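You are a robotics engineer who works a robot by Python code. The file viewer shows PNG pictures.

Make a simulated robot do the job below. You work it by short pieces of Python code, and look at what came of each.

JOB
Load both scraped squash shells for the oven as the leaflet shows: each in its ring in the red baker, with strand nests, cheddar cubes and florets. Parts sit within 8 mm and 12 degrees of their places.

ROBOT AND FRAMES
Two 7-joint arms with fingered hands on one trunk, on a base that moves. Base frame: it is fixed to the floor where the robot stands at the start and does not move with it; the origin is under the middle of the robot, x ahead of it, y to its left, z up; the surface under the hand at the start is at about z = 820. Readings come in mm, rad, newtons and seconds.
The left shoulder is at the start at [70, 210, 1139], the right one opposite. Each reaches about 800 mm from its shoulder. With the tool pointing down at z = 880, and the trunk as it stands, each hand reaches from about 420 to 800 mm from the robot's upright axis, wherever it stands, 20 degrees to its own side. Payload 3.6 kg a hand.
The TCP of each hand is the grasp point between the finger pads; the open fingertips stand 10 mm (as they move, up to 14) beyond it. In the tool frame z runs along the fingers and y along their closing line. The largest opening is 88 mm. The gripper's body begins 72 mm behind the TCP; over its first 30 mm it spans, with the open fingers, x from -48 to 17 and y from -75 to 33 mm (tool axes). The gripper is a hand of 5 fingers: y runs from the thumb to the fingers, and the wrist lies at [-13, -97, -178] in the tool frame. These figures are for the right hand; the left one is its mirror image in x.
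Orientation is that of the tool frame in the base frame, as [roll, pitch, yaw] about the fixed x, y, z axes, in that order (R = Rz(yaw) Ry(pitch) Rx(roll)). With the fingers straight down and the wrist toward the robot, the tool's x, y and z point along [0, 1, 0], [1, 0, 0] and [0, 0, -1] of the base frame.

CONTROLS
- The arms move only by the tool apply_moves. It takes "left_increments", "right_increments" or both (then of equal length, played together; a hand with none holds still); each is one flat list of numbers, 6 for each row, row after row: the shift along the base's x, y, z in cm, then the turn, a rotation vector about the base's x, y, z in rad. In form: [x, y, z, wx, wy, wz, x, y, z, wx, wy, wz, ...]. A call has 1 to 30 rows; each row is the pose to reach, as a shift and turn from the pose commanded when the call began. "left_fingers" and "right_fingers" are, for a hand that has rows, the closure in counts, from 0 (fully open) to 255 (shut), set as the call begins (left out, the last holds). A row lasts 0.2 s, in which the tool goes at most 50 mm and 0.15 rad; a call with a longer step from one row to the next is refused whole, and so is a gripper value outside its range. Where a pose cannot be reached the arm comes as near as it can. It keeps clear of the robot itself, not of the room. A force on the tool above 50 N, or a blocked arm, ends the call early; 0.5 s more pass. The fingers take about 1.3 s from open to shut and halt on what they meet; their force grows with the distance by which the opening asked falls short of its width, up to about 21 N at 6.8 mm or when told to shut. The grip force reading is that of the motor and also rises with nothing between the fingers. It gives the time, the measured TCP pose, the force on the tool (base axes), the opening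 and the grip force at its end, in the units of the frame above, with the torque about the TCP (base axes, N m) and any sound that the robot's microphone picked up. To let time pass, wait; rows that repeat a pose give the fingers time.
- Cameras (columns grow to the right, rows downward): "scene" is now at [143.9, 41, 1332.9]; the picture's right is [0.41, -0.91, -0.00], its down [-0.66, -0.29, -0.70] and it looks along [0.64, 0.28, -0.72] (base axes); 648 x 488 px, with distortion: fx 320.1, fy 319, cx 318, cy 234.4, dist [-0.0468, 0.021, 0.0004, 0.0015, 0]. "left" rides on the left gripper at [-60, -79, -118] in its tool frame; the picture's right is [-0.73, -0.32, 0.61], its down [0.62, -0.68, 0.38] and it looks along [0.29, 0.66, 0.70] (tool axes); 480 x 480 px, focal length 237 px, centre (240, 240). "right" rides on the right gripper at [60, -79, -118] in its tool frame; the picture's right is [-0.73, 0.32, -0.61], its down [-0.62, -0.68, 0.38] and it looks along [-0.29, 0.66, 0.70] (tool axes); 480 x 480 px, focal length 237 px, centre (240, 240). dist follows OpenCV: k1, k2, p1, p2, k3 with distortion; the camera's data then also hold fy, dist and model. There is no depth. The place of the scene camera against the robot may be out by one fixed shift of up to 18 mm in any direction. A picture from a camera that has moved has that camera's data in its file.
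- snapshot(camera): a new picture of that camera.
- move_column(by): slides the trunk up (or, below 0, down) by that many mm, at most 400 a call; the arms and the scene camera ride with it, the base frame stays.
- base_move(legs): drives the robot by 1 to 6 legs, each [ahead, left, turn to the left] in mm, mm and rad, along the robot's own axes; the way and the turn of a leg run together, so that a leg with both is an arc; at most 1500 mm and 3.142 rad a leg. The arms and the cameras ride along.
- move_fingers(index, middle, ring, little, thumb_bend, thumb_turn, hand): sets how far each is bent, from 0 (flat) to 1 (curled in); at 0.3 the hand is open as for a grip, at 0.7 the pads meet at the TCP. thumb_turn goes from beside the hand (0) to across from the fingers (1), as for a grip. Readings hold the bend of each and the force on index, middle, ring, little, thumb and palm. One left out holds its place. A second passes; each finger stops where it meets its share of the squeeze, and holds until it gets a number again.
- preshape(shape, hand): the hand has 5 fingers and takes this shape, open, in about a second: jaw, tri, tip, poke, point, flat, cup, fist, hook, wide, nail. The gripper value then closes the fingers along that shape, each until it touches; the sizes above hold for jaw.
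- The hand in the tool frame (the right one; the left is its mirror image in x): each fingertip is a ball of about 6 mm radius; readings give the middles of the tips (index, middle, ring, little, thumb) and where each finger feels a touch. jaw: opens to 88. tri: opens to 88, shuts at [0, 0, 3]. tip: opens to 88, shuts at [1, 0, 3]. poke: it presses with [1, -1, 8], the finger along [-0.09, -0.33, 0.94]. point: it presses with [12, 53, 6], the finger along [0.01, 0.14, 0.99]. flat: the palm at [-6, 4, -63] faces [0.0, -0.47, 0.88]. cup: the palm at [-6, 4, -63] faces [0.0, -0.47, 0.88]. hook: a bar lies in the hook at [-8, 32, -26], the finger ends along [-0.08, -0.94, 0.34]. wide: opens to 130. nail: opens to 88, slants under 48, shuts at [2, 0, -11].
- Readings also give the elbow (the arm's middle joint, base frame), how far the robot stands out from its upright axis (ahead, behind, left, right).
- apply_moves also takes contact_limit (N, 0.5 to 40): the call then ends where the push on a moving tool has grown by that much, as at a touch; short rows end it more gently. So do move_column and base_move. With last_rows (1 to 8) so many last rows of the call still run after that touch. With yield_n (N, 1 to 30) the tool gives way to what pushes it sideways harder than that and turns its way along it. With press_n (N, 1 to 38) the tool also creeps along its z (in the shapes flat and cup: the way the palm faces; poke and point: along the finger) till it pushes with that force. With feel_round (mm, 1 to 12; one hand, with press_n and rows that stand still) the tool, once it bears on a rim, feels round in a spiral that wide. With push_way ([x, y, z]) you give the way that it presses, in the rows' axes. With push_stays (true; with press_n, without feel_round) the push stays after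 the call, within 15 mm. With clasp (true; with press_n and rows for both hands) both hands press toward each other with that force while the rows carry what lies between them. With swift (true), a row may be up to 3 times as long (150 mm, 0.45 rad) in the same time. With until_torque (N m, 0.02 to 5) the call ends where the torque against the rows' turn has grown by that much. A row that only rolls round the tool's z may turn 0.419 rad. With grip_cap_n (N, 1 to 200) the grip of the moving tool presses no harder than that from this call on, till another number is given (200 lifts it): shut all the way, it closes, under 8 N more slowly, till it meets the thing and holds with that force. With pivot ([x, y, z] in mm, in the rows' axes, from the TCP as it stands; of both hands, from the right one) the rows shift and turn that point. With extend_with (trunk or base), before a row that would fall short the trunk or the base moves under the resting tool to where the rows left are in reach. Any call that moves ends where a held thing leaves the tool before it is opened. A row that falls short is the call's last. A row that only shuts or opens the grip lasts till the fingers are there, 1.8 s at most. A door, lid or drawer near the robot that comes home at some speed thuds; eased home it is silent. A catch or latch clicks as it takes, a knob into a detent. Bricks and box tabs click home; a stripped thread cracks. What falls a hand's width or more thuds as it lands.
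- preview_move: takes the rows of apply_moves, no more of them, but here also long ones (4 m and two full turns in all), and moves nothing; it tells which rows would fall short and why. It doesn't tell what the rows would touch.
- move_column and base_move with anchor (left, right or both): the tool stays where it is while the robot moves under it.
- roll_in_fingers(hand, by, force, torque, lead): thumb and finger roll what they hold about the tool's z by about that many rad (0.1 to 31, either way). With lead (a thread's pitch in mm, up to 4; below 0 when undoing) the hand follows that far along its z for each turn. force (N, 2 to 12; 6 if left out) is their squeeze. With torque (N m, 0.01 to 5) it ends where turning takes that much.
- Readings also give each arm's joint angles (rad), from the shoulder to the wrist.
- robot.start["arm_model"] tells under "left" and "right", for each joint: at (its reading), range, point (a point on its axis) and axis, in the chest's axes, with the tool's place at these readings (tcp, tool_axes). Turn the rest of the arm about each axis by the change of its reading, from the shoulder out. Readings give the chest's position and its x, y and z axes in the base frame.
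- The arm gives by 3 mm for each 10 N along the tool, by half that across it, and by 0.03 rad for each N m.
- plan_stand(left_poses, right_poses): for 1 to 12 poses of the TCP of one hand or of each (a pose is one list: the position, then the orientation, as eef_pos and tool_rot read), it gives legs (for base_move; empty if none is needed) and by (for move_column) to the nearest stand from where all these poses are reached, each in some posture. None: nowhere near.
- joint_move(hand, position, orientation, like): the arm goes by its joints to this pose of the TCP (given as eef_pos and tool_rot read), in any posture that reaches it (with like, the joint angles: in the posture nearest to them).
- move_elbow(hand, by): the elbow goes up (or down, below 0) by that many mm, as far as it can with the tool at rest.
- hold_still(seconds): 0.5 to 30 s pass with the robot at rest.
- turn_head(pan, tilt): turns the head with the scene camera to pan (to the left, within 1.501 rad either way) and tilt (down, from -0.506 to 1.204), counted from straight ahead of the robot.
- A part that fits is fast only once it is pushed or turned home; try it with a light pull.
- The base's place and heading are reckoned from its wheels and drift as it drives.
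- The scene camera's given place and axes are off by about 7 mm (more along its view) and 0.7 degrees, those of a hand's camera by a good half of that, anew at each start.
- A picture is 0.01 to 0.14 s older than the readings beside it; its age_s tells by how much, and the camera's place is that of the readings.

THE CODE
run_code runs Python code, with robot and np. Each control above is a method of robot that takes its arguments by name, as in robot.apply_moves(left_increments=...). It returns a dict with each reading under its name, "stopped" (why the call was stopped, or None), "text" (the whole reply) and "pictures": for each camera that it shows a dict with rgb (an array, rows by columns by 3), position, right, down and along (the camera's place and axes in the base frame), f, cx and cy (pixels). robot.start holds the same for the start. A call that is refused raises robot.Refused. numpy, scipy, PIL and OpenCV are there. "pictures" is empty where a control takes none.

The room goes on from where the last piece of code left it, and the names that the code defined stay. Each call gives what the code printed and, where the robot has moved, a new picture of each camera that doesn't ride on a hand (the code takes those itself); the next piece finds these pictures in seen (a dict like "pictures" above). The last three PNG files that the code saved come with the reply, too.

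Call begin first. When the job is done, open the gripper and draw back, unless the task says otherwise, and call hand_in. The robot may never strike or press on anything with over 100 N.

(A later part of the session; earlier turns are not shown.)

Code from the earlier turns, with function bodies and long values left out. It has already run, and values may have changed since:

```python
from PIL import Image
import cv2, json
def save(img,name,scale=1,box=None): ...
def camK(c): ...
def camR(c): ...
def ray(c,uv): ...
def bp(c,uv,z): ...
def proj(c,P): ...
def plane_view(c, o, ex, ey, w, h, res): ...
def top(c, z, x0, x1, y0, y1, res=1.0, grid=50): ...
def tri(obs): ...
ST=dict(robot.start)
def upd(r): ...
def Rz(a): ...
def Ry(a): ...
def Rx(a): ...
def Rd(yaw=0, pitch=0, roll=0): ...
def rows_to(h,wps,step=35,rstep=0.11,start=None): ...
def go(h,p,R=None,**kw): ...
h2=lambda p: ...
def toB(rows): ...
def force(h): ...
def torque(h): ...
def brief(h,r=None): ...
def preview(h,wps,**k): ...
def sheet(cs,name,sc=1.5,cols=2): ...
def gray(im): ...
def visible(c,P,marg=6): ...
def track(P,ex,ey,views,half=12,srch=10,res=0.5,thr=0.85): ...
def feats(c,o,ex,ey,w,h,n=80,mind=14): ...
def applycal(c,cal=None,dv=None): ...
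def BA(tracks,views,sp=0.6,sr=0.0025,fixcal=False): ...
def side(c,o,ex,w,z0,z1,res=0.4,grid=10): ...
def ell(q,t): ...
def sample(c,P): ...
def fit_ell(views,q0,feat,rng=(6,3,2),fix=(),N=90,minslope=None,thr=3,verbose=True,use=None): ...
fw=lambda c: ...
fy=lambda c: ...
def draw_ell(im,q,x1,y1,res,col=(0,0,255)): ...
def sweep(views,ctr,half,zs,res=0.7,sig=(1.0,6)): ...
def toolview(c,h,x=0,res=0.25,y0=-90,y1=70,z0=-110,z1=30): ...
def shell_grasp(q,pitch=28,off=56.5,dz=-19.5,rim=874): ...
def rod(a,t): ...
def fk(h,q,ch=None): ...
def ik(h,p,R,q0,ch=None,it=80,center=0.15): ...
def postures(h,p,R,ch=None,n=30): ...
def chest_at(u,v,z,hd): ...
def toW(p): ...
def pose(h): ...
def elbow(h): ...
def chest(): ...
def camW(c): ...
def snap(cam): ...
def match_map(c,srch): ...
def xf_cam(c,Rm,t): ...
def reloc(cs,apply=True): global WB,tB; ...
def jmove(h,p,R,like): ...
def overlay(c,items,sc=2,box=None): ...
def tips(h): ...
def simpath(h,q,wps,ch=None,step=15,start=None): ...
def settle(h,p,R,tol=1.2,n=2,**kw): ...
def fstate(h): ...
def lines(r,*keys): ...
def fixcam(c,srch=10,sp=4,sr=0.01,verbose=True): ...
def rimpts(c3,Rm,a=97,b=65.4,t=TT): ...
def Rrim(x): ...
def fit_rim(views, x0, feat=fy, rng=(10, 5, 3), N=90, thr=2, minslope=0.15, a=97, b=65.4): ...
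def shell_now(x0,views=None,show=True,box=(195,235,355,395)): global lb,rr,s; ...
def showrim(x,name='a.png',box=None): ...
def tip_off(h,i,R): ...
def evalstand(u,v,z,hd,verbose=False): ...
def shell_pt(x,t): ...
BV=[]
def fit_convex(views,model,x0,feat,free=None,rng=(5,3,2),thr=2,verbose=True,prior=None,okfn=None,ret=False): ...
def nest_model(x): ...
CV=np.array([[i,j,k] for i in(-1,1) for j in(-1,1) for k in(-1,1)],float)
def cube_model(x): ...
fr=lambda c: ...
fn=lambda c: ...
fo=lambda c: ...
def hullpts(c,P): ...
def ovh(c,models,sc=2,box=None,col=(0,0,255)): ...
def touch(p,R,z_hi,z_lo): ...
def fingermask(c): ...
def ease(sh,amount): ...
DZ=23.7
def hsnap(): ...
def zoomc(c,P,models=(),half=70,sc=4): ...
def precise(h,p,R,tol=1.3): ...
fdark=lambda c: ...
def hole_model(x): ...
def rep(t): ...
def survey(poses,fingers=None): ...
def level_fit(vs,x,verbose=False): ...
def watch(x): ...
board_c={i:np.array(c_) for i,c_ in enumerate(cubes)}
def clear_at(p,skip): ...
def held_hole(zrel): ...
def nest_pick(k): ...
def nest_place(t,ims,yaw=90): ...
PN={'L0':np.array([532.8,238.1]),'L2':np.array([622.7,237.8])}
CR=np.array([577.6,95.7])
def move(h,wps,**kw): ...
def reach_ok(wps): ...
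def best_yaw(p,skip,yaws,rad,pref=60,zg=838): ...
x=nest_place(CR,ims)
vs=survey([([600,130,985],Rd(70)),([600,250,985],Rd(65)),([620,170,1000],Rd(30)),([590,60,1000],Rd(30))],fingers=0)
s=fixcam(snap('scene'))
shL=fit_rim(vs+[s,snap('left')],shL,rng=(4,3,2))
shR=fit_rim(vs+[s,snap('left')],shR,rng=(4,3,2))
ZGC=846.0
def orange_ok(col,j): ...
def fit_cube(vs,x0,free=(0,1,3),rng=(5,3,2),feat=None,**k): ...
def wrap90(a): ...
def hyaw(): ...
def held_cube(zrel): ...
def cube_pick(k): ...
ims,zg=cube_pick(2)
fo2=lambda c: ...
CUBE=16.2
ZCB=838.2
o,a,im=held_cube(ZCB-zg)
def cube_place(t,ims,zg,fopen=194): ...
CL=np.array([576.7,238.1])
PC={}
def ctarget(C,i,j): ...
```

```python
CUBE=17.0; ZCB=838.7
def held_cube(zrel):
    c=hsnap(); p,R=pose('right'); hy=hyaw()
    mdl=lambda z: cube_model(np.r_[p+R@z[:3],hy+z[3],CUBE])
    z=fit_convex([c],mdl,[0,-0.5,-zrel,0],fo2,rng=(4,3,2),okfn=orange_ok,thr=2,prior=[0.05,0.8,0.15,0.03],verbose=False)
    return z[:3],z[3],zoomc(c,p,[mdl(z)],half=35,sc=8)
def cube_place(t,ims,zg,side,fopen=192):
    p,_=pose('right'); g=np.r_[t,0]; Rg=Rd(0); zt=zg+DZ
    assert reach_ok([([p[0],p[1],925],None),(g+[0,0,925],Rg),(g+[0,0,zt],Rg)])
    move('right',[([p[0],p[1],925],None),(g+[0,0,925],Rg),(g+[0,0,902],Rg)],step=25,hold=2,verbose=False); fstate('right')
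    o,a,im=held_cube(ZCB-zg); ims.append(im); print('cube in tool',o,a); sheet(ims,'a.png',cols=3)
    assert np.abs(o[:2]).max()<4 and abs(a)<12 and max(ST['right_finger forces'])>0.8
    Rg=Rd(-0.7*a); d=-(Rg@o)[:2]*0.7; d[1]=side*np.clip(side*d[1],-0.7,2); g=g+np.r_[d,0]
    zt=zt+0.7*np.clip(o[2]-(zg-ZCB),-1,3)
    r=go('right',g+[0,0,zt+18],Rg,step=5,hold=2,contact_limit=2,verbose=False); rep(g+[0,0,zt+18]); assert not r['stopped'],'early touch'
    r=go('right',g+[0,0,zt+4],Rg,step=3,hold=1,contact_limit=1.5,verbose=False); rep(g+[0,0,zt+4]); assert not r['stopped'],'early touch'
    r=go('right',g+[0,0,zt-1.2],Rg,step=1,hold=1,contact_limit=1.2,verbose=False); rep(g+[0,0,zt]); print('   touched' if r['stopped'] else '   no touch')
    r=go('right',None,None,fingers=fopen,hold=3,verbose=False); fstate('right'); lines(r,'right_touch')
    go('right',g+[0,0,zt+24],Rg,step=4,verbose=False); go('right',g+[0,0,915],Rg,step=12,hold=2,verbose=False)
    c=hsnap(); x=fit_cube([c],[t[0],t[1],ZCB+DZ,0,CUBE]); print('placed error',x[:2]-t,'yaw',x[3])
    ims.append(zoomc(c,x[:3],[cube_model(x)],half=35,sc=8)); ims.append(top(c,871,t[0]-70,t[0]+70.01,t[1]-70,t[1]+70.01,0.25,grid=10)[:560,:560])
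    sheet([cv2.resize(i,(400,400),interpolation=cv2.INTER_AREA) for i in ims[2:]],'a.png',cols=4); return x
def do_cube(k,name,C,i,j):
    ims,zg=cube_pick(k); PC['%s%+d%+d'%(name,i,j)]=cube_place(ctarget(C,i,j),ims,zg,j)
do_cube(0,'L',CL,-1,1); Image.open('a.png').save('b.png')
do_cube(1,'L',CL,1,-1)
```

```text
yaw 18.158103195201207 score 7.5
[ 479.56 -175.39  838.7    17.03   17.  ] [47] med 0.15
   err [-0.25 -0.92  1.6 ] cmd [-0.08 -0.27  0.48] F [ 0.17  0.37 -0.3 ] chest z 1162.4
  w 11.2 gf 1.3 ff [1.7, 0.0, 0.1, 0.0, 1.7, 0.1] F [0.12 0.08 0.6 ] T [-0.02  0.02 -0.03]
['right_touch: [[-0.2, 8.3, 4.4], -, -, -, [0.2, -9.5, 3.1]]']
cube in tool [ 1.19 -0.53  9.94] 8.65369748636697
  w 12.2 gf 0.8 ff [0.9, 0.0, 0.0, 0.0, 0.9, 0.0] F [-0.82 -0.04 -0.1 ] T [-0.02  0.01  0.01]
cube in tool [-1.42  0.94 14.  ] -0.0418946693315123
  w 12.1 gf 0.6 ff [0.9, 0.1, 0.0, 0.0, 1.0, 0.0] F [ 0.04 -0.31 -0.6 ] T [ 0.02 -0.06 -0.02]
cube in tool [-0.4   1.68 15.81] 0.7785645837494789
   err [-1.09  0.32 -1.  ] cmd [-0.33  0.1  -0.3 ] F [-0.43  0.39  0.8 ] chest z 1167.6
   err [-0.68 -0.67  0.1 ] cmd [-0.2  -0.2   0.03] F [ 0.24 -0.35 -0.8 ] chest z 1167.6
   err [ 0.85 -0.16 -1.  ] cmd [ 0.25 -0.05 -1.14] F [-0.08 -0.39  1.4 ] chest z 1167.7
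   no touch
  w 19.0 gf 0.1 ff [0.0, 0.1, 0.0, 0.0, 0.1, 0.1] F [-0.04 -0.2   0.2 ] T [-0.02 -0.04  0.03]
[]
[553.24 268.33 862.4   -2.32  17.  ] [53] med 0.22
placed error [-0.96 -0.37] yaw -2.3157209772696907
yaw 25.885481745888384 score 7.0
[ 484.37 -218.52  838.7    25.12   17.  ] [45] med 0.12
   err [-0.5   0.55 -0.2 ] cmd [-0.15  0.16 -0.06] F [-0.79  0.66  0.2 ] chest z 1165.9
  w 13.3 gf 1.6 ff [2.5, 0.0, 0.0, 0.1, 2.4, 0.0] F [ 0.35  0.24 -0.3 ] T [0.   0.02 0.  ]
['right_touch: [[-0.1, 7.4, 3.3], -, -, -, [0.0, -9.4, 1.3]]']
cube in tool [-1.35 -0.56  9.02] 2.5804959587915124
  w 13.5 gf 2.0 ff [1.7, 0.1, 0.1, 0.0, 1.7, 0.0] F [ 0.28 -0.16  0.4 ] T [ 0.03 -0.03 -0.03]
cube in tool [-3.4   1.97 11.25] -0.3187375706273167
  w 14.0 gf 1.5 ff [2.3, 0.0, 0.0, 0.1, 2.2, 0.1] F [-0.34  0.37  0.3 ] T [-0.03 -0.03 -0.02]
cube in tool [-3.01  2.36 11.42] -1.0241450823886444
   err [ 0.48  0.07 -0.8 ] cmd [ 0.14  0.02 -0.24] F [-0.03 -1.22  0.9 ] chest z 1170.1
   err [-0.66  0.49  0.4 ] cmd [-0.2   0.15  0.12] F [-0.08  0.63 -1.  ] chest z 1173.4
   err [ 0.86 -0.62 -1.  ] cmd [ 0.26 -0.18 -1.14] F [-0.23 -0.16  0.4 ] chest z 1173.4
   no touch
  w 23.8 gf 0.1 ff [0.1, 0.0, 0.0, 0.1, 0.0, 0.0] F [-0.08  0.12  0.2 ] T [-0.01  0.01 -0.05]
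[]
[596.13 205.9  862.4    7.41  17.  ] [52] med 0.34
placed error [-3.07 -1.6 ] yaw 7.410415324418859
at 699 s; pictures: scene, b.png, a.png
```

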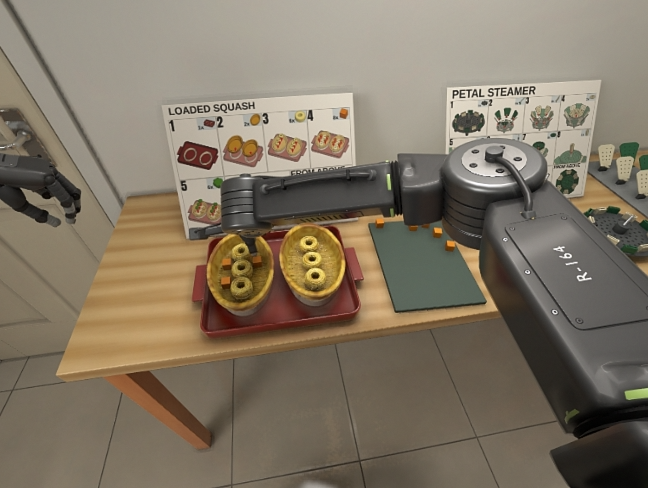

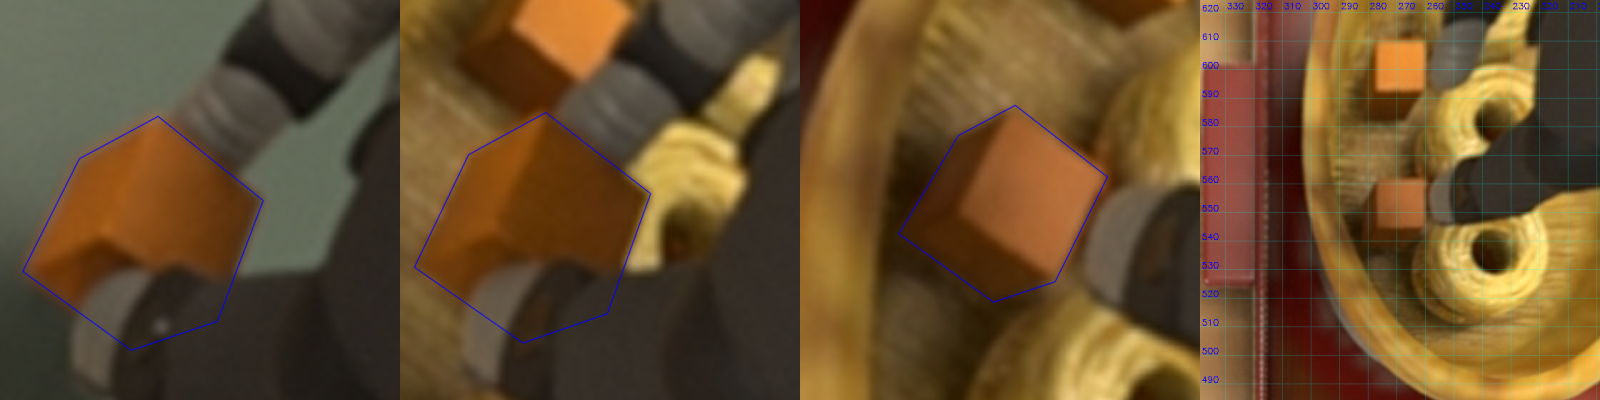

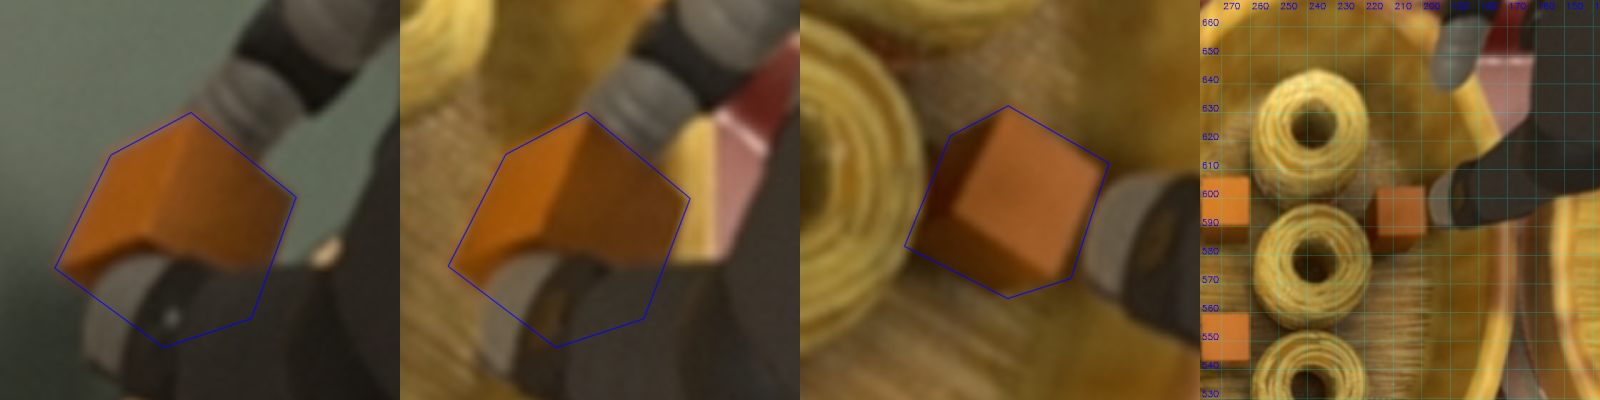

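```python
ZGC=844.5
def face_model(x): return np.array([[i,j,0] for i in(-1,1) for j in(-1,1)],float)*x[4]/2@Rz(x[3]).T+x[:3]
def fit_face(vs,x0,free=(0,1,3),**k): return fit_convex(vs,face_model,x0,fo2,free=free,rng=k.pop('rng',(4,2,1.5)),okfn=orange_ok,thr=1.5,**k)
def held_cube(zrel):
    c=hsnap(); p,R=pose('right')
    mdl=lambda z: (CV*CUBE/2)@(R@Rz(-z[3])@Ry(z[4])).T+p+R@z[:3]
    z=fit_convex([c],mdl,[0,-0.5,-zrel,0,0],fo2,rng=(4,3,2),okfn=orange_ok,thr=2,prior=[0.2,1.5,0.6,0.05,0.02],verbose=False)
    print('   roll %.1f'%z[4],end=' ')
    return z[:3],z[3],zoomc(c,p,[mdl(z)],half=35,sc=8)
def cube_pick(k):
    n=board_c[k]; y0=wrap90(n[3]); yw=best_yaw(n[:2],('c',k),[y0,y0+90],21,pref=10); Rg=Rd(yw); p,_=pose('right')
    move('right',[([p[0],p[1],max(p[2],925)],None),([n[0],n[1],925],Rg),([n[0],n[1],880],Rg)],fingers=170,step=30,hold=2,verbose=False)
    c=hsnap(); x,e,cnt=fit_cube([c],[n[0],n[1],ZCB,n[3],CUBE],ret=True); ims=[zoomc(c,x[:3],[cube_model(x)],half=35,sc=8)]
    assert np.linalg.norm(x[:2]-n[:2])<4 and abs(x[3]-n[3])<8 and cnt>15,'cube not where expected'
    g=np.r_[(x[:2]+n[:2])/2,ZGC]; Rg=Rd(yw+(x[3]-n[3])/2)
    r=go('right',g,Rg,step=6,hold=2,contact_limit=2.5,verbose=False); rep(g); assert not r['stopped']
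    zg=(pose('right')[0][2]+ZGC)/2
    o,a,im=held_cube(ZCB-zg); print('before closing',o,a)
    if abs(o[0])>1.3:
        g=g+Rg@[np.clip(o[0],-2.5,2.5)*0.7,0,0]; go('right',g,Rg,hold=2,verbose=False,blend=0)
    r=go('right',None,None,fingers=222,hold=4,verbose=False); fstate('right'); lines(r,'right_touch')
    o,a,im=held_cube(ZCB-zg); ims.append(im); print('cube in tool',o,a); sheet(ims,'a.png',cols=3)
    assert max(ST['right_finger forces'])>1.2
    r=go('right',g+[0,0,30],Rg,step=6,hold=1,verbose=False); fstate('right')
    o,a,im=held_cube(ZCB-zg); ims.append(im); print('cube in tool',o,a); del board_c[k]; sheet(ims,'a.png',cols=3)
    return ims,zg
def cube_place(t,ims,zg,side,fopen=190):
    p,_=pose('right'); g=np.r_[t,0]; Rg=Rd(0); zt=zg+DZ
    assert reach_ok([([p[0],p[1],925],None),(g+[0,0,925],Rg),(g+[0,0,zt],Rg)])
    move('right',[([p[0],p[1],925],None),(g+[0,0,925],Rg),(g+[0,0,902],Rg)],step=25,hold=2,verbose=False); fstate('right')
    o,a,im=held_cube(ZCB-zg); ims.append(im); print('cube in tool',o,a); sheet(ims,'a.png',cols=3)
    assert np.abs(o[:2]).max()<4 and abs(a)<12 and max(ST['right_finger forces'])>0.8
    Rg=Rd(-0.6*a); d=-(Rg@o)[:2]*0.6; d[0]=0.3; d[1]=side*np.clip(side*d[1],-0.7,2); g=g+np.r_[d,0]
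    r=go('right',g+[0,0,zt+19],Rg,step=5,hold=2,contact_limit=2,verbose=False); rep(g+[0,0,zt+19]); assert not r['stopped'],'early touch'
    r=go('right',g+[0,0,zt+5],Rg,step=3,hold=1,contact_limit=1.5,verbose=False); rep(g+[0,0,zt+5]); assert not r['stopped'],'early touch'
    r=go('right',g+[0,0,zt-1.2],Rg,step=1,hold=1,contact_limit=1.5,verbose=False); rep(g+[0,0,zt]); print('   touched' if r['stopped'] else '   no touch')
    r=go('right',None,None,fingers=fopen,hold=3,verbose=False); fstate('right'); lines(r,'right_touch')
    go('right',g+[0,0,zt+24],Rg,step=4,verbose=False); go('right',g+[0,0,915],Rg,step=12,hold=2,verbose=False)
    c=hsnap(); x=fit_face([c],[t[0],t[1],ZCB+DZ+CUBE/2,0,CUBE]); print('placed error',x[:2]-t,'yaw',x[3])
    ims.append(zoomc(c,x[:3],[face_model(x)],half=35,sc=8)); ims.append(top(c,871,t[0]-70,t[0]+70.01,t[1]-70,t[1]+70.01,0.25,grid=10)[:560,:560])
    sheet([cv2.resize(i,(400,400),interpolation=cv2.INTER_AREA) for i in ims[2:]],'a.png',cols=4); return x
do_cube(3,'L',CL,-1,-1); Image.open('a.png').save('b.png')
do_cube(4,'R',CR,1,1)
```

```text
yaw -21.392913559584585 score 6.1
[ 595.86 -224.35  838.7   -19.98   17.  ] [53] med 0.12
   err [-0.2  -0.49  0.3 ] cmd [-0.06 -0.15  0.09] F [0.  0.  0.4] chest z 1174.1
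   roll -1.9 before closing [0.96 0.06 6.1 ] 0.593232439618642
  w 12.4 gf 4.9 ff [4.8, 0.1, 0.0, 0.0, 4.9, 0.0] F [ 0.12  0.08 -0.6 ] T [-0.04  0.03  0.  ]
['right_touch: [[0.3, 9.3, 2.9], -, -, -, [-0.3, -7.9, 3.6]]']
   roll -5.1 cube in tool [ 1.14 -0.42  5.83] 1.4193399628952204
  w 12.7 gf 5.6 ff [4.6, 0.1, 0.0, 0.0, 4.6, 0.0] F [ 0.53  0.1  -0.7 ] T [-0.03 -0.03 -0.01]
   roll -3.5 cube in tool [ 0.73 -0.46  6.73] -0.10312543945446356
  w 13.6 gf 6.2 ff [5.5, 0.0, 0.0, 0.1, 5.5, 0.0] F [-0.3   0.57 -0.7 ] T [0.   0.   0.02]
   roll 3.4 cube in tool [-2.78  5.43 13.45] 1.3997657896974163
Traceback (most recent call last):
  File "code92", line 43, in <module>
    do_cube(3,'L',CL,-1,-1); Image.open('a.png').save('b.png')
    ~~~~~~~^^^^^^^^^^^^^^^^
  File "code91", line 25, in do_cube
    ims,zg=cube_pick(k); PC['%s%+d%+d'%(name,i,j)]=cube_place(ctarget(C,i,j),ims,zg,j)
                                                   ~~~~~~~~~~^^^^^^^^^^^^^^^^^^^^^^^^^
  File "code92", line 33, in cube_place
    assert np.abs(o[:2]).max()<4 and abs(a)<12 and max(ST['right_finger forces'])>0.8
           ^^^^^^^^^^^^^^^^^^^^^^^^^^^^^^^^^^^^^^^^^^^^^^^^^^^^^^^^^^^^^^^^^^^^^^^^^^
AssertionError
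at 716 s; pictures: scene, a.png
```

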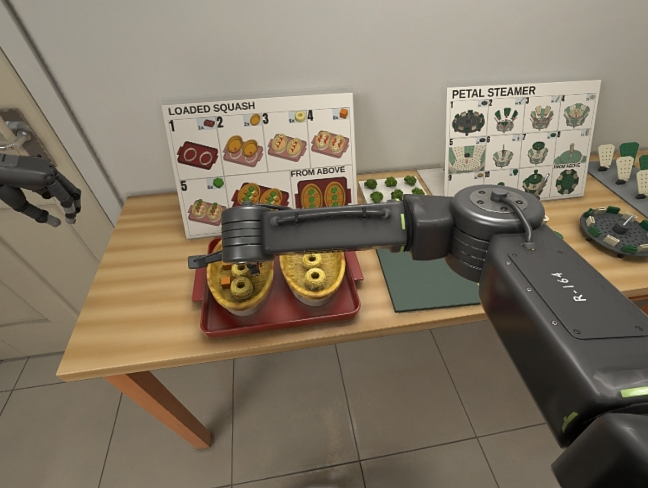

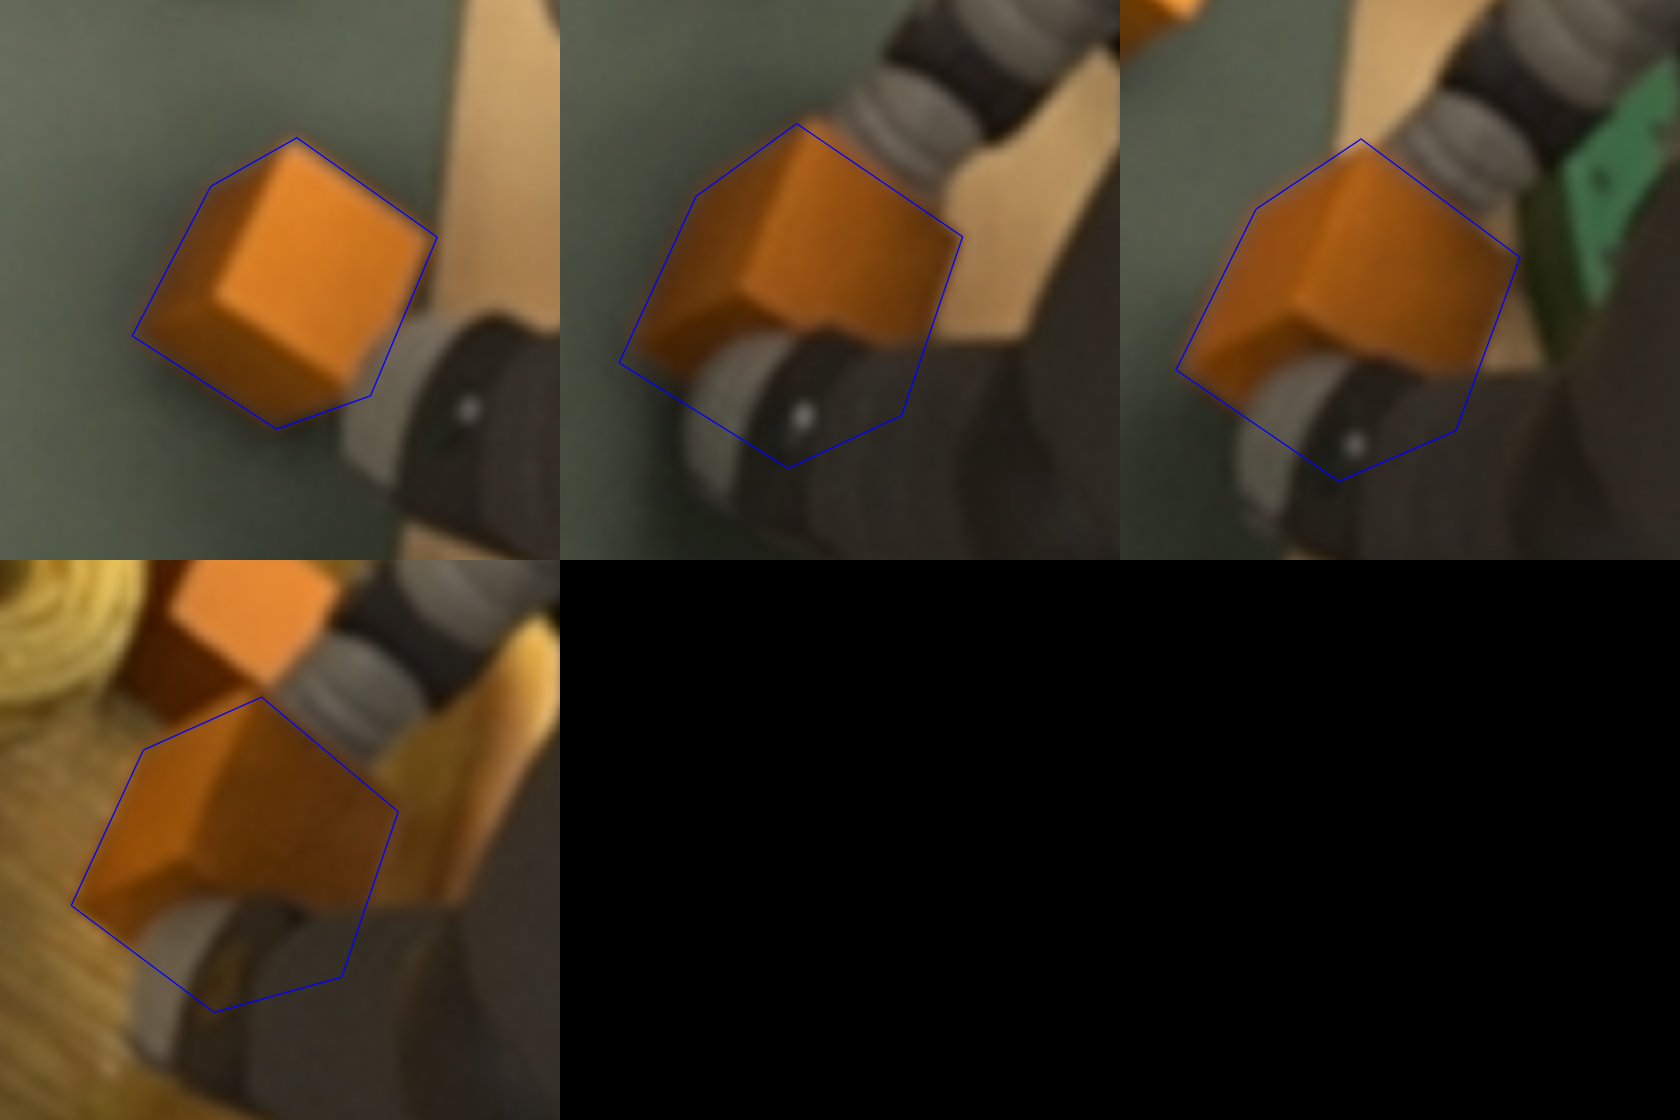

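```python
def held_cube(zrel):
    c=hsnap(); p,R=pose('right')
    mdl=lambda z: (CV*CUBE/2)@(R@Rz(-z[3])@Ry(z[4])).T+p+R@z[:3]
    z=fit_convex([c],mdl,[0,-0.7,-zrel,0,0],fo2,free=(0,2,3,4),rng=(4,3,2),okfn=orange_ok,thr=2,prior=[0.1,0.1,0.03,0.02],verbose=False)
    print('   roll %.1f'%z[4],end=' ')
    return z[:3],z[3],zoomc(c,p,[mdl(z)],half=35,sc=8)
blank=np.zeros((560,560,3),np.uint8)
def cube_place2(t,ims,zg,side):
    return cube_place(t,ims,zg,side)
PC['L-1-1']=cube_place(ctarget(CL,-1,-1),[blank]*3,844.65,-1); Image.open('a.png').save('b.png')
do_cube(4,'R',CR,1,1)
```

```text
w 13.6 gf 6.4 ff [5.5, 0.0, 0.0, 0.0, 5.6, 0.0] F [0.51 0.51 0.9 ] T [-0.   -0.01 -0.01]
   roll 13.6 cube in tool [ 2.34 -0.7   1.96] 0.8035006706544672
   err [-0.72  0.1   1.45] cmd [-0.21  0.03  0.43] F [0.55 0.2  1.3 ] chest z 1172.4
   err [0.72 0.12 0.65] cmd [0.21 0.04 0.19] F [-0.19 -0.47  0.4 ] chest z 1171.9
   err [-0.33 -1.61  0.95] cmd [0. 0. 0.] F [ 0.29  0.45 -0.1 ] chest z 1171.9
   touched
  w 22.5 gf 0.1 ff [0.1, 0.0, 0.0, 0.0, 0.1, 0.0] F [-1.14 -0.08  0.4 ] T [-0.   -0.01  0.  ]
[]
[552.67 207.77 870.9   -1.44  17.  ] [51] med 0.35
placed error [-1.53  0.27] yaw -1.444762754839907
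yaw -18.189082199874107 score 4.5
[ 639.91 -214.02  838.7   -17.02   17.  ] [55] med 0.25
   err [0.75 1.17 0.4 ] cmd [0.22 0.35 0.12] F [-0.53 -0.1   0.1 ] chest z 1173.5
   roll 4.9 before closing [-0.03 -0.7   5.69] -0.2419654902003795
  w 14.5 gf 5.9 ff [5.0, 0.1, 0.0, 0.0, 5.0, 0.0] F [ 0.12  0.08 -0.3 ] T [ 0.01 -0.02  0.04]
['right_touch: [[0.3, 8.0, 2.6], -, -, -, [1.5, -9.9, 2.5]]']
   roll 2.8 cube in tool [ 1.01 -0.7   6.34] 1.2777082415800165
  w 13.2 gf 5.9 ff [4.7, 0.1, 0.0, 0.1, 4.7, 0.1] F [-0.51 -0.51 -0.7 ] T [-0.01  0.02 -0.02]
   roll -1.9 cube in tool [-0.03 -0.7   7.46] -0.9743017683294248
  w 13.4 gf 6.5 ff [4.5, 0.1, 0.1, 0.1, 4.6, 0.0] F [ 0.77 -0.76  0.8 ] T [-0.02  0.   -0.03]
   roll -1.4 cube in tool [-1.84 -0.7   9.14] -0.08228022634040048
   err [0.12 0.8  0.2 ] cmd [0.04 0.24 0.06] F [ 0.85 -0.88 -0.7 ] chest z 1172.3
   err [-0.31  0.68 -0.1 ] cmd [-0.09  0.2  -0.03] F [ 0.18 -0.65 -0.8 ] chest z 1172.3
   err [0.08 1.11 1.3 ] cmd [0. 0. 0.] F [-0.12  0.43  0.7 ] chest z 1172.2
   touched
  w 22.2 gf 0.0 ff [0.1, 0.1, 0.0, 0.0, 0.1, 0.0] F [ 0.26 -0.25  1.5 ] T [ 0.03  0.   -0.01]
[]
[598.48 128.53 870.9    1.15  17.  ] [52] med 0.36
placed error [-1.62  2.23] yaw 1.1522068262684872
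at 751 s; pictures: scene, b.png, a.png
```

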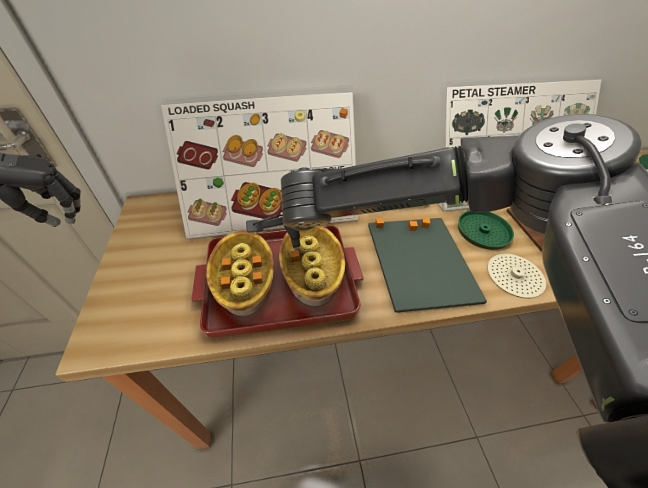

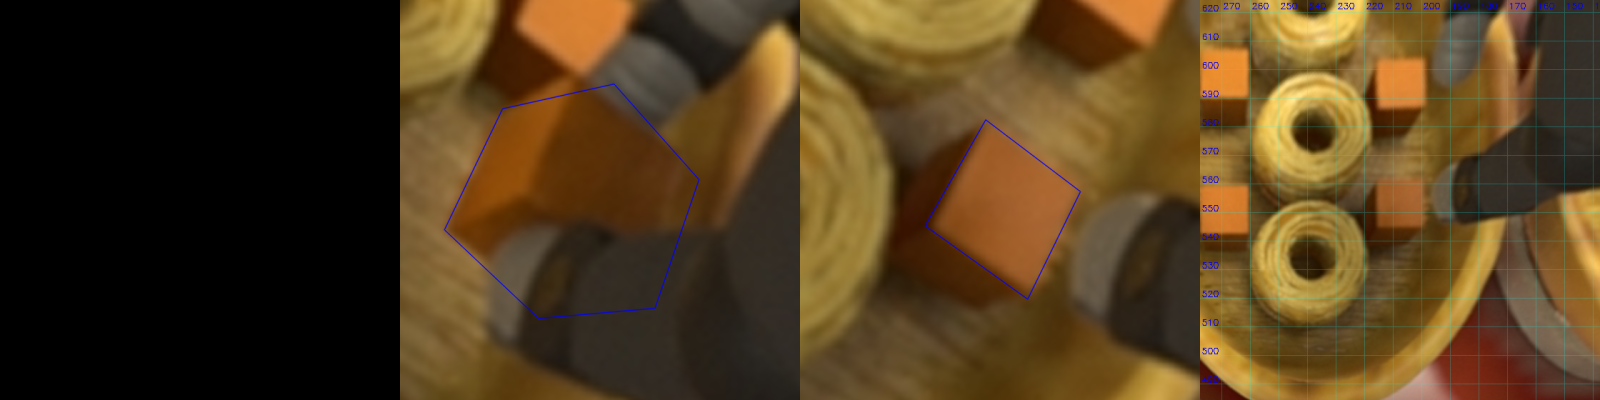

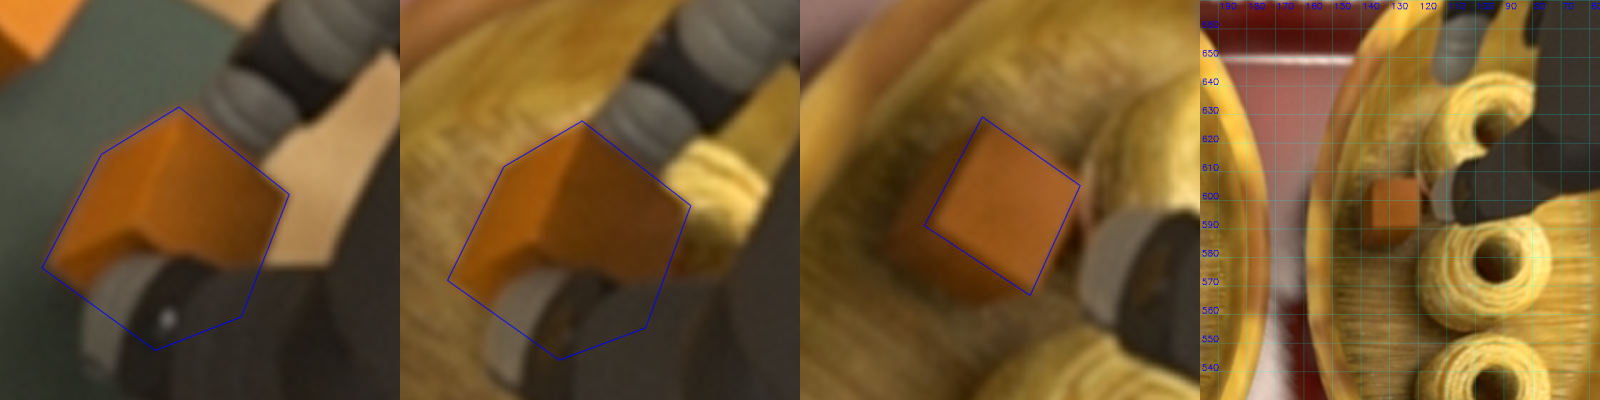

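```python
CRc=CR+[1.0,0]
do_cube(5,'R',CRc+[0,-0.6],-1,1); Image.open('a.png').save('c.png')
do_cube(6,'R',CRc+[0,0.3],1,-1); Image.open('a.png').save('b.png')
do_cube(7,'R',CRc+[0,0.3],-1,-1)
```

```text
yaw -22.553246615545635 score 6.0
[ 677.62 -198.62  838.7   -22.59   17.  ] [53] med 0.10
   err [ 1.62  0.08 -0.  ] cmd [0.48 0.02 0.  ] F [-0.27 -0.35  0.8 ] chest z 1176.1
   roll -3.3 before closing [-1.1  -0.7   2.59] 15.32876077244851
  w 13.0 gf 5.6 ff [4.8, 0.0, 0.1, 0.0, 4.7, 0.0] F [-0.37  0.17  0.9 ] T [-0.   -0.01  0.  ]
['right_touch: [[0.1, 6.6, 3.1], -, -, -, [0.3, -8.6, 2.1]]']
   roll -3.4 cube in tool [-0.66 -0.7   8.  ] -1.1646201068499897
  w 9.8 gf 2.6 ff [3.2, 0.1, 0.0, 0.0, 3.2, 0.0] F [ 0.08 -1.14 -0.6 ] T [ 0.01 -0.    0.  ]
   roll -1.8 cube in tool [-2.05 -0.7   7.64] -0.7917068215050312
  w 11.0 gf 0.6 ff [1.8, 0.1, 0.0, 0.0, 1.7, 0.0] F [ 0.78  0.36 -0.7 ] T [ 0.    0.01 -0.02]
   roll -1.8 cube in tool [-2.05 -0.7   7.66] 0.24219904575990486
   err [ 0.08 -0.43 -1.1 ] cmd [ 0.03 -0.13 -0.33] F [ 0.12 -0.43 -0.3 ] chest z 1168.9
   err [ 0.44 -0.19 -0.9 ] cmd [ 0.13 -0.06 -0.27] F [ 0.04 -0.31 -1.5 ] chest z 1168.9
   err [0.84 0.85 0.3 ] cmd [0. 0. 0.] F [0.16 0.28 1.9 ] chest z 1168.9
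   touched
  w 23.3 gf 0.1 ff [0.0, 0.0, 0.0, 0.0, 0.1, 0.1] F [ 0.26 -0.25 -0.3 ] T [ 0.02  0.01 -0.01]
[]
[553.72 126.56 870.9    0.42  17.  ] [41] med 0.22
placed error [-2.38  0.86] yaw 0.417591199401846
yaw -9.924979117405101 score 6.8
[ 671.17 -163.88  838.7   -10.39   17.  ] [56] med 0.17
   err [0.38 0.49 0.1 ] cmd [0.12 0.15 0.03] F [-0.82 -0.04 -0.2 ] chest z 1172.5
   roll -0.7 before closing [-0.02 -0.7   5.11] -0.7526510571829936
  w 13.8 gf 5.9 ff [5.5, 0.0, 0.1, 0.0, 5.6, 0.1] F [ 0.04 -0.31 -0.3 ] T [0.01 0.02 0.  ]
['right_touch: [[0.4, 10.2, 2.7], -, -, -, [-0.2, -6.6, 3.1]]']
   roll -1.8 cube in tool [ 0.21 -0.7   3.64] 1.0415316138242976
  w 13.8 gf 6.7 ff [5.5, 0.1, 0.0, 0.0, 5.4, 0.0] F [-0.59  0.62 -0.6 ] T [-0.03  0.02  0.03]
   roll -4.3 cube in tool [-1.07 -0.7   5.79] 0.5418713986467582
  w 14.7 gf 6.1 ff [5.4, 0.0, 0.0, 0.0, 5.4, 0.1] F [0.33 0.65 0.6 ] T [-0.01  0.01 -0.01]
   roll -4.9 cube in tool [ 1.05 -0.7   5.33] -0.22104370476172056
   err [-0.25 -0.26  0.35] cmd [-0.08 -0.08  0.11] F [-0.02 -0.1   0.6 ] chest z 1172.0
   err [-0.88 -0.34 -0.35] cmd [-0.26 -0.1  -0.11] F [ 0.16 -0.23  0.9 ] chest z 1172.0
   err [-1.12  0.01  0.95] cmd [0. 0. 0.] F [ 0.04 -0.31  0.4 ] chest z 1172.0
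   touched
  w 24.7 gf 0.1 ff [0.0, 0.0, 0.0, 0.1, 0.0, 0.0] F [ 0.02  0.61 -0.7 ] T [-0.01  0.   -0.01]
[]
[601.58  68.31 870.9    1.8   17.  ] [32] med 0.35
placed error [0.48 2.91] yaw 1.8005139209401784
Traceback (most recent call last):
  File "code91", line 25, in do_cube
    ims,zg=cube_pick(k); PC['%s%+d%+d'%(name,i,j)]=cube_place(ctarget(C,i,j),ims,zg,j)
           ~~~~~~~~~^^^
  File "code92", line 12, in cube_pick
    n=board_c[k]; y0=wrap90(n[3]); yw=best_yaw(n[:2],('c',k),[y0,y0+90],21,pref=10); Rg=Rd(yw); p,_=pose('right')
                                      ~~~~~~~~^^^^^^^^^^^^^^^^^^^^^^^^^^^^^^^^^^^^^
  File "code87", line 11, in best_yaw
    sc=sorted([(min(8,*[clear_at(p+sg*rad*np.array([np.cos(np.radians(y)),np.sin(np.radians(y))]),skip) for sg in(-1,1)])-0.06*abs(y-pref),y) for y in yaws],reverse=True)
                        ~~~~~~~~^^^^^^^^^^^^^^^^^^^^^^^^^^^^^^^^^^^^^^^^^^^^^^^^^^^^^^^^^^^^^^^^^^^^^^^
  File "code83", line 6, in clear_at
    return min(d)-7.5
           ~~~^^^
ValueError: min() iterable argument is empty
at 800 s; pictures: scene, c.png, a.png, b.png
```

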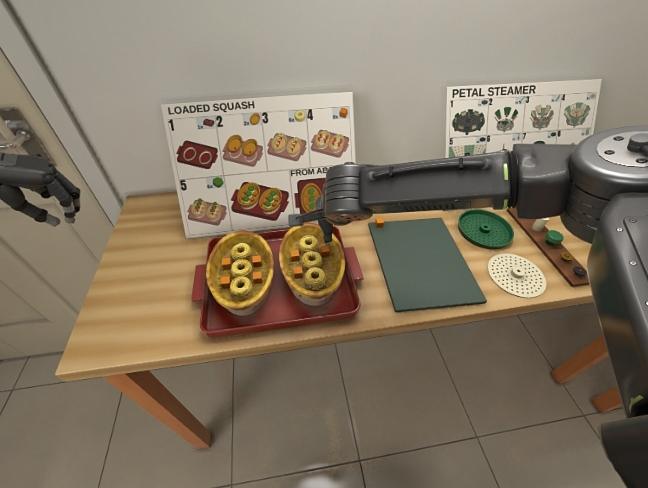

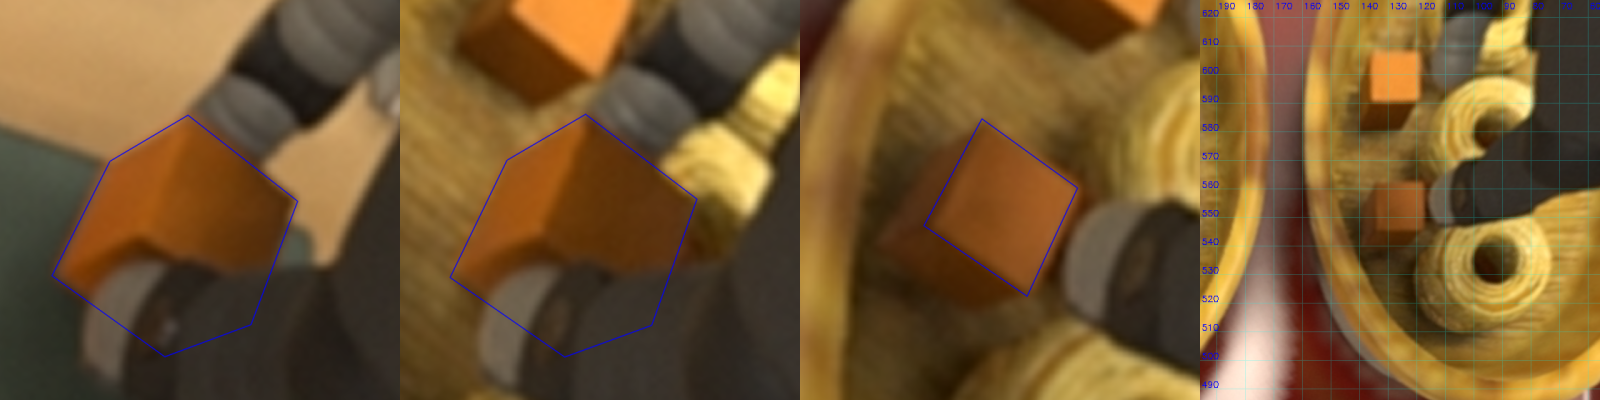

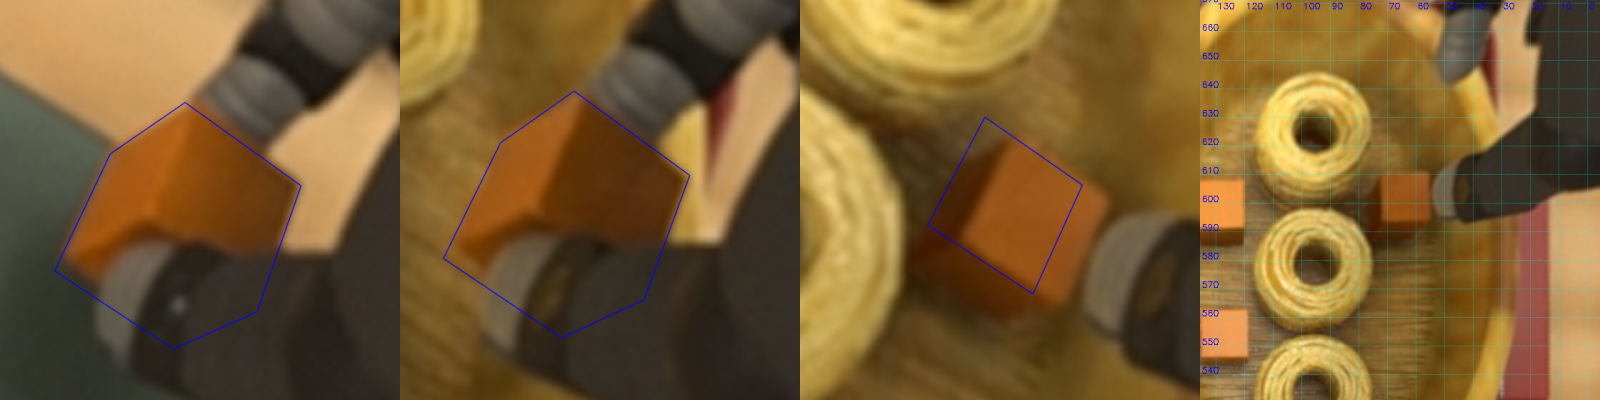

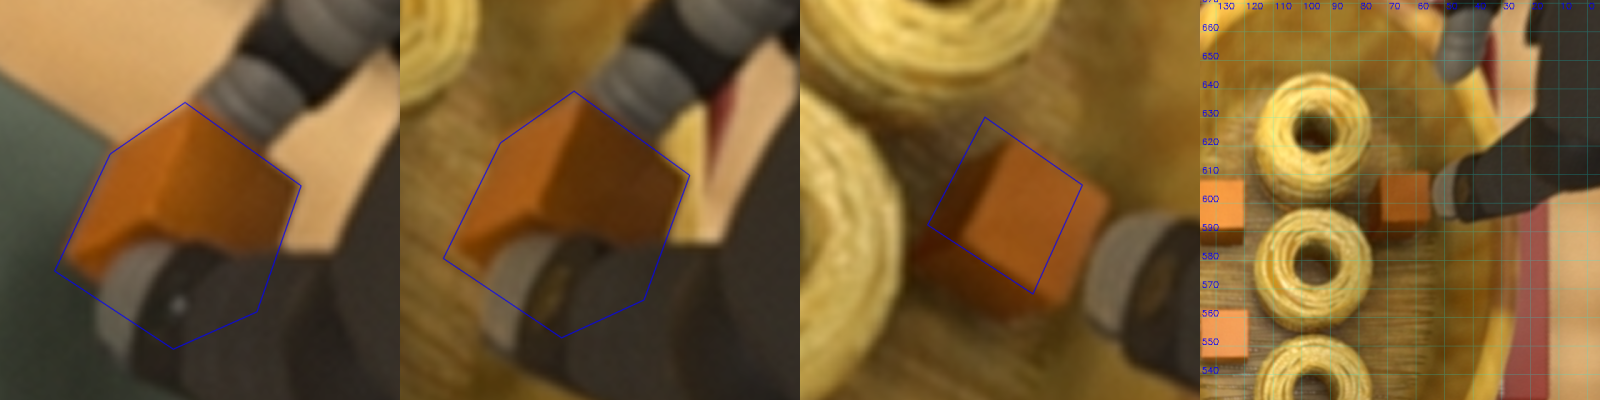

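```python
def clear_at(p,skip):
    d=[50]+[np.linalg.norm(p-v[:2])-12.5 for k,v in board_c.items() if ('c',k)!=skip]
    return min(d)-7.5
do_cube(7,'R',CRc+[0,0.3],-1,-1)
SV=[([600,130,985],Rd(70)),([600,250,985],Rd(65)),([620,170,1000],Rd(30)),([590,60,1000],Rd(30))]
vs=survey(SV,fingers=0)
s=fixcam(snap('scene'))
for k in sorted(PN): print(k,end=' '); PN[k]=fit_convex(vs,hole_model,[PN[k][0],PN[k][1],875,7.3],fdark,rng=(3,2,2),thr=2,prior=[0,0,1,0])[:2]
for k in sorted(PC):
    t=ctarget(CL if k[0]=='L' else CR,int(k[1:3]),int(k[3:5])); x0=np.r_[PC[k][:2] if k!='R+1-1' else t,871,0,17]
    x=fit_face(vs,x0,free=(0,1,2,3),rng=(3,2,1.5),prior=[0,0,1,0],verbose=False); PC[k]=x; print(k,x,'err',x[:2]-t)
shL=fit_rim(vs+[s,snap('left')],shL,rng=(4,3,2)); shR=fit_rim(vs+[s,snap('left')],shR,rng=(4,3,2))
sheet([top(c,871,470,690,20,320,0.4) for c in vs],'b.png')
```

```text
yaw -8.247609729183338 score 6.9
[692.18 -86.7  838.7   -6.56  17.  ] [56] med 0.19
   err [-0.09 -0.24 -0.2 ] cmd [-0.03 -0.07 -0.06] F [ 0.08  0.39 -0.1 ] chest z 1177.3
   roll -3.0 before closing [ 0.95 -0.7   6.01] 0.6952963203626102
  w 12.1 gf 4.0 ff [4.8, 0.0, 0.0, 0.0, 4.8, 0.0] F [-0.26  0.76 -0.2 ] T [ 0.02  0.02 -0.02]
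['right_touch: [[-0.2, 8.3, 3.2], -, -, -, [0.6, -8.8, 3.8]]']
   roll 2.2 cube in tool [-0.31 -0.7   7.41] 4.187438078323989
  w 12.7 gf 3.9 ff [5.2, 0.0, 0.0, 0.0, 5.2, 0.0] F [-0.76 -0.26 -0.9 ] T [-0.01 -0.02  0.03]
   roll -3.3 cube in tool [-1.09 -0.7   9.19] -0.3499893039639918
  w 9.6 gf 2.9 ff [3.6, 0.0, 0.1, 0.0, 3.6, 0.0] F [ 0.57 -0.21 -0.1 ] T [-0.02 -0.02  0.03]
   roll -3.4 cube in tool [-0.53 -0.7   9.31] 1.19945306144659
   err [-0.6  -0.21 -0.2 ] cmd [-0.18 -0.06 -0.06] F [ 0.27  0.35 -1.1 ] chest z 1177.3
   err [-0.82  1.26  0.7 ] cmd [-0.25  0.38  0.21] F [-0.49  0.1  -0.1 ] chest z 1177.3
   err [-0.58 -0.62  1.3 ] cmd [0. 0. 0.] F [-0.37 -0.34 -0.4 ] chest z 1177.2
   touched
  w 18.7 gf 0.0 ff [0.0, 0.0, 0.0, 0.0, 0.0, 0.0] F [ 1.51 -0.6   0.1 ] T [-0.02 -0.01  0.  ]
[]
[555.12  66.05 870.9    2.54  17.  ] [42] med 0.36
placed error [-0.98  0.65] yaw 2.5444298935501624
fixcam scene 75 [ 0.91 -0.9   0.38] [-0.21 -0.09 -0.21]
L0 [533.69 238.98 874.67   7.52] [36, 36, 35, 30] med 0.25
L1 [576.98 238.05 875.03   7.41] [36, 36, 36, 33] med 0.25
L2 [622.83 238.2  875.77   7.26] [36, 36, 36, 36] med 0.34
R0 [534.01  95.3  876.33   7.72] [36, 25, 36] med 0.39
R1 [577.37  95.13 875.16   7.15] [36, 36, 36] med 0.19
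R2 [622.37  95.5  875.26   7.11] [29, 15, 36] med 0.23
L+1+1 [599.61 268.02 872.84  -0.89  17.  ] err [ 0.41 -0.68]
L+1-1 [595.44 206.78 873.29   1.22  17.  ] err [-3.76 -0.72]
L-1+1 [551.2  267.38 873.24  -0.21  17.  ] err [-3.   -1.32]
L-1-1 [553.04 207.05 873.47   0.08  17.  ] err [-1.16 -0.45]
R+1+1 [600.29 128.82 869.9    1.71  17.  ] err [0.19 2.52]
R+1-1 [597.74  64.09 882.53   1.72  17.  ] err [-2.36 -1.01]
R-1+1 [553.82 125.84 874.32  -0.21  17.  ] err [-1.28 -0.46]
R-1-1 [555.9   65.74 869.91   0.52  17.  ] err [0.8  0.64]
rim [576.35 238.19 880.33   1.05  -0.6    0.26] [56, 63, 61, 35, 59, 48] med 0.47
rim [578.51  95.22 881.26   0.81  -0.57   0.17] [63, 13, 44, 80, 58, 36] med 0.44
at 832 s; pictures: scene, a.png, b.png
```

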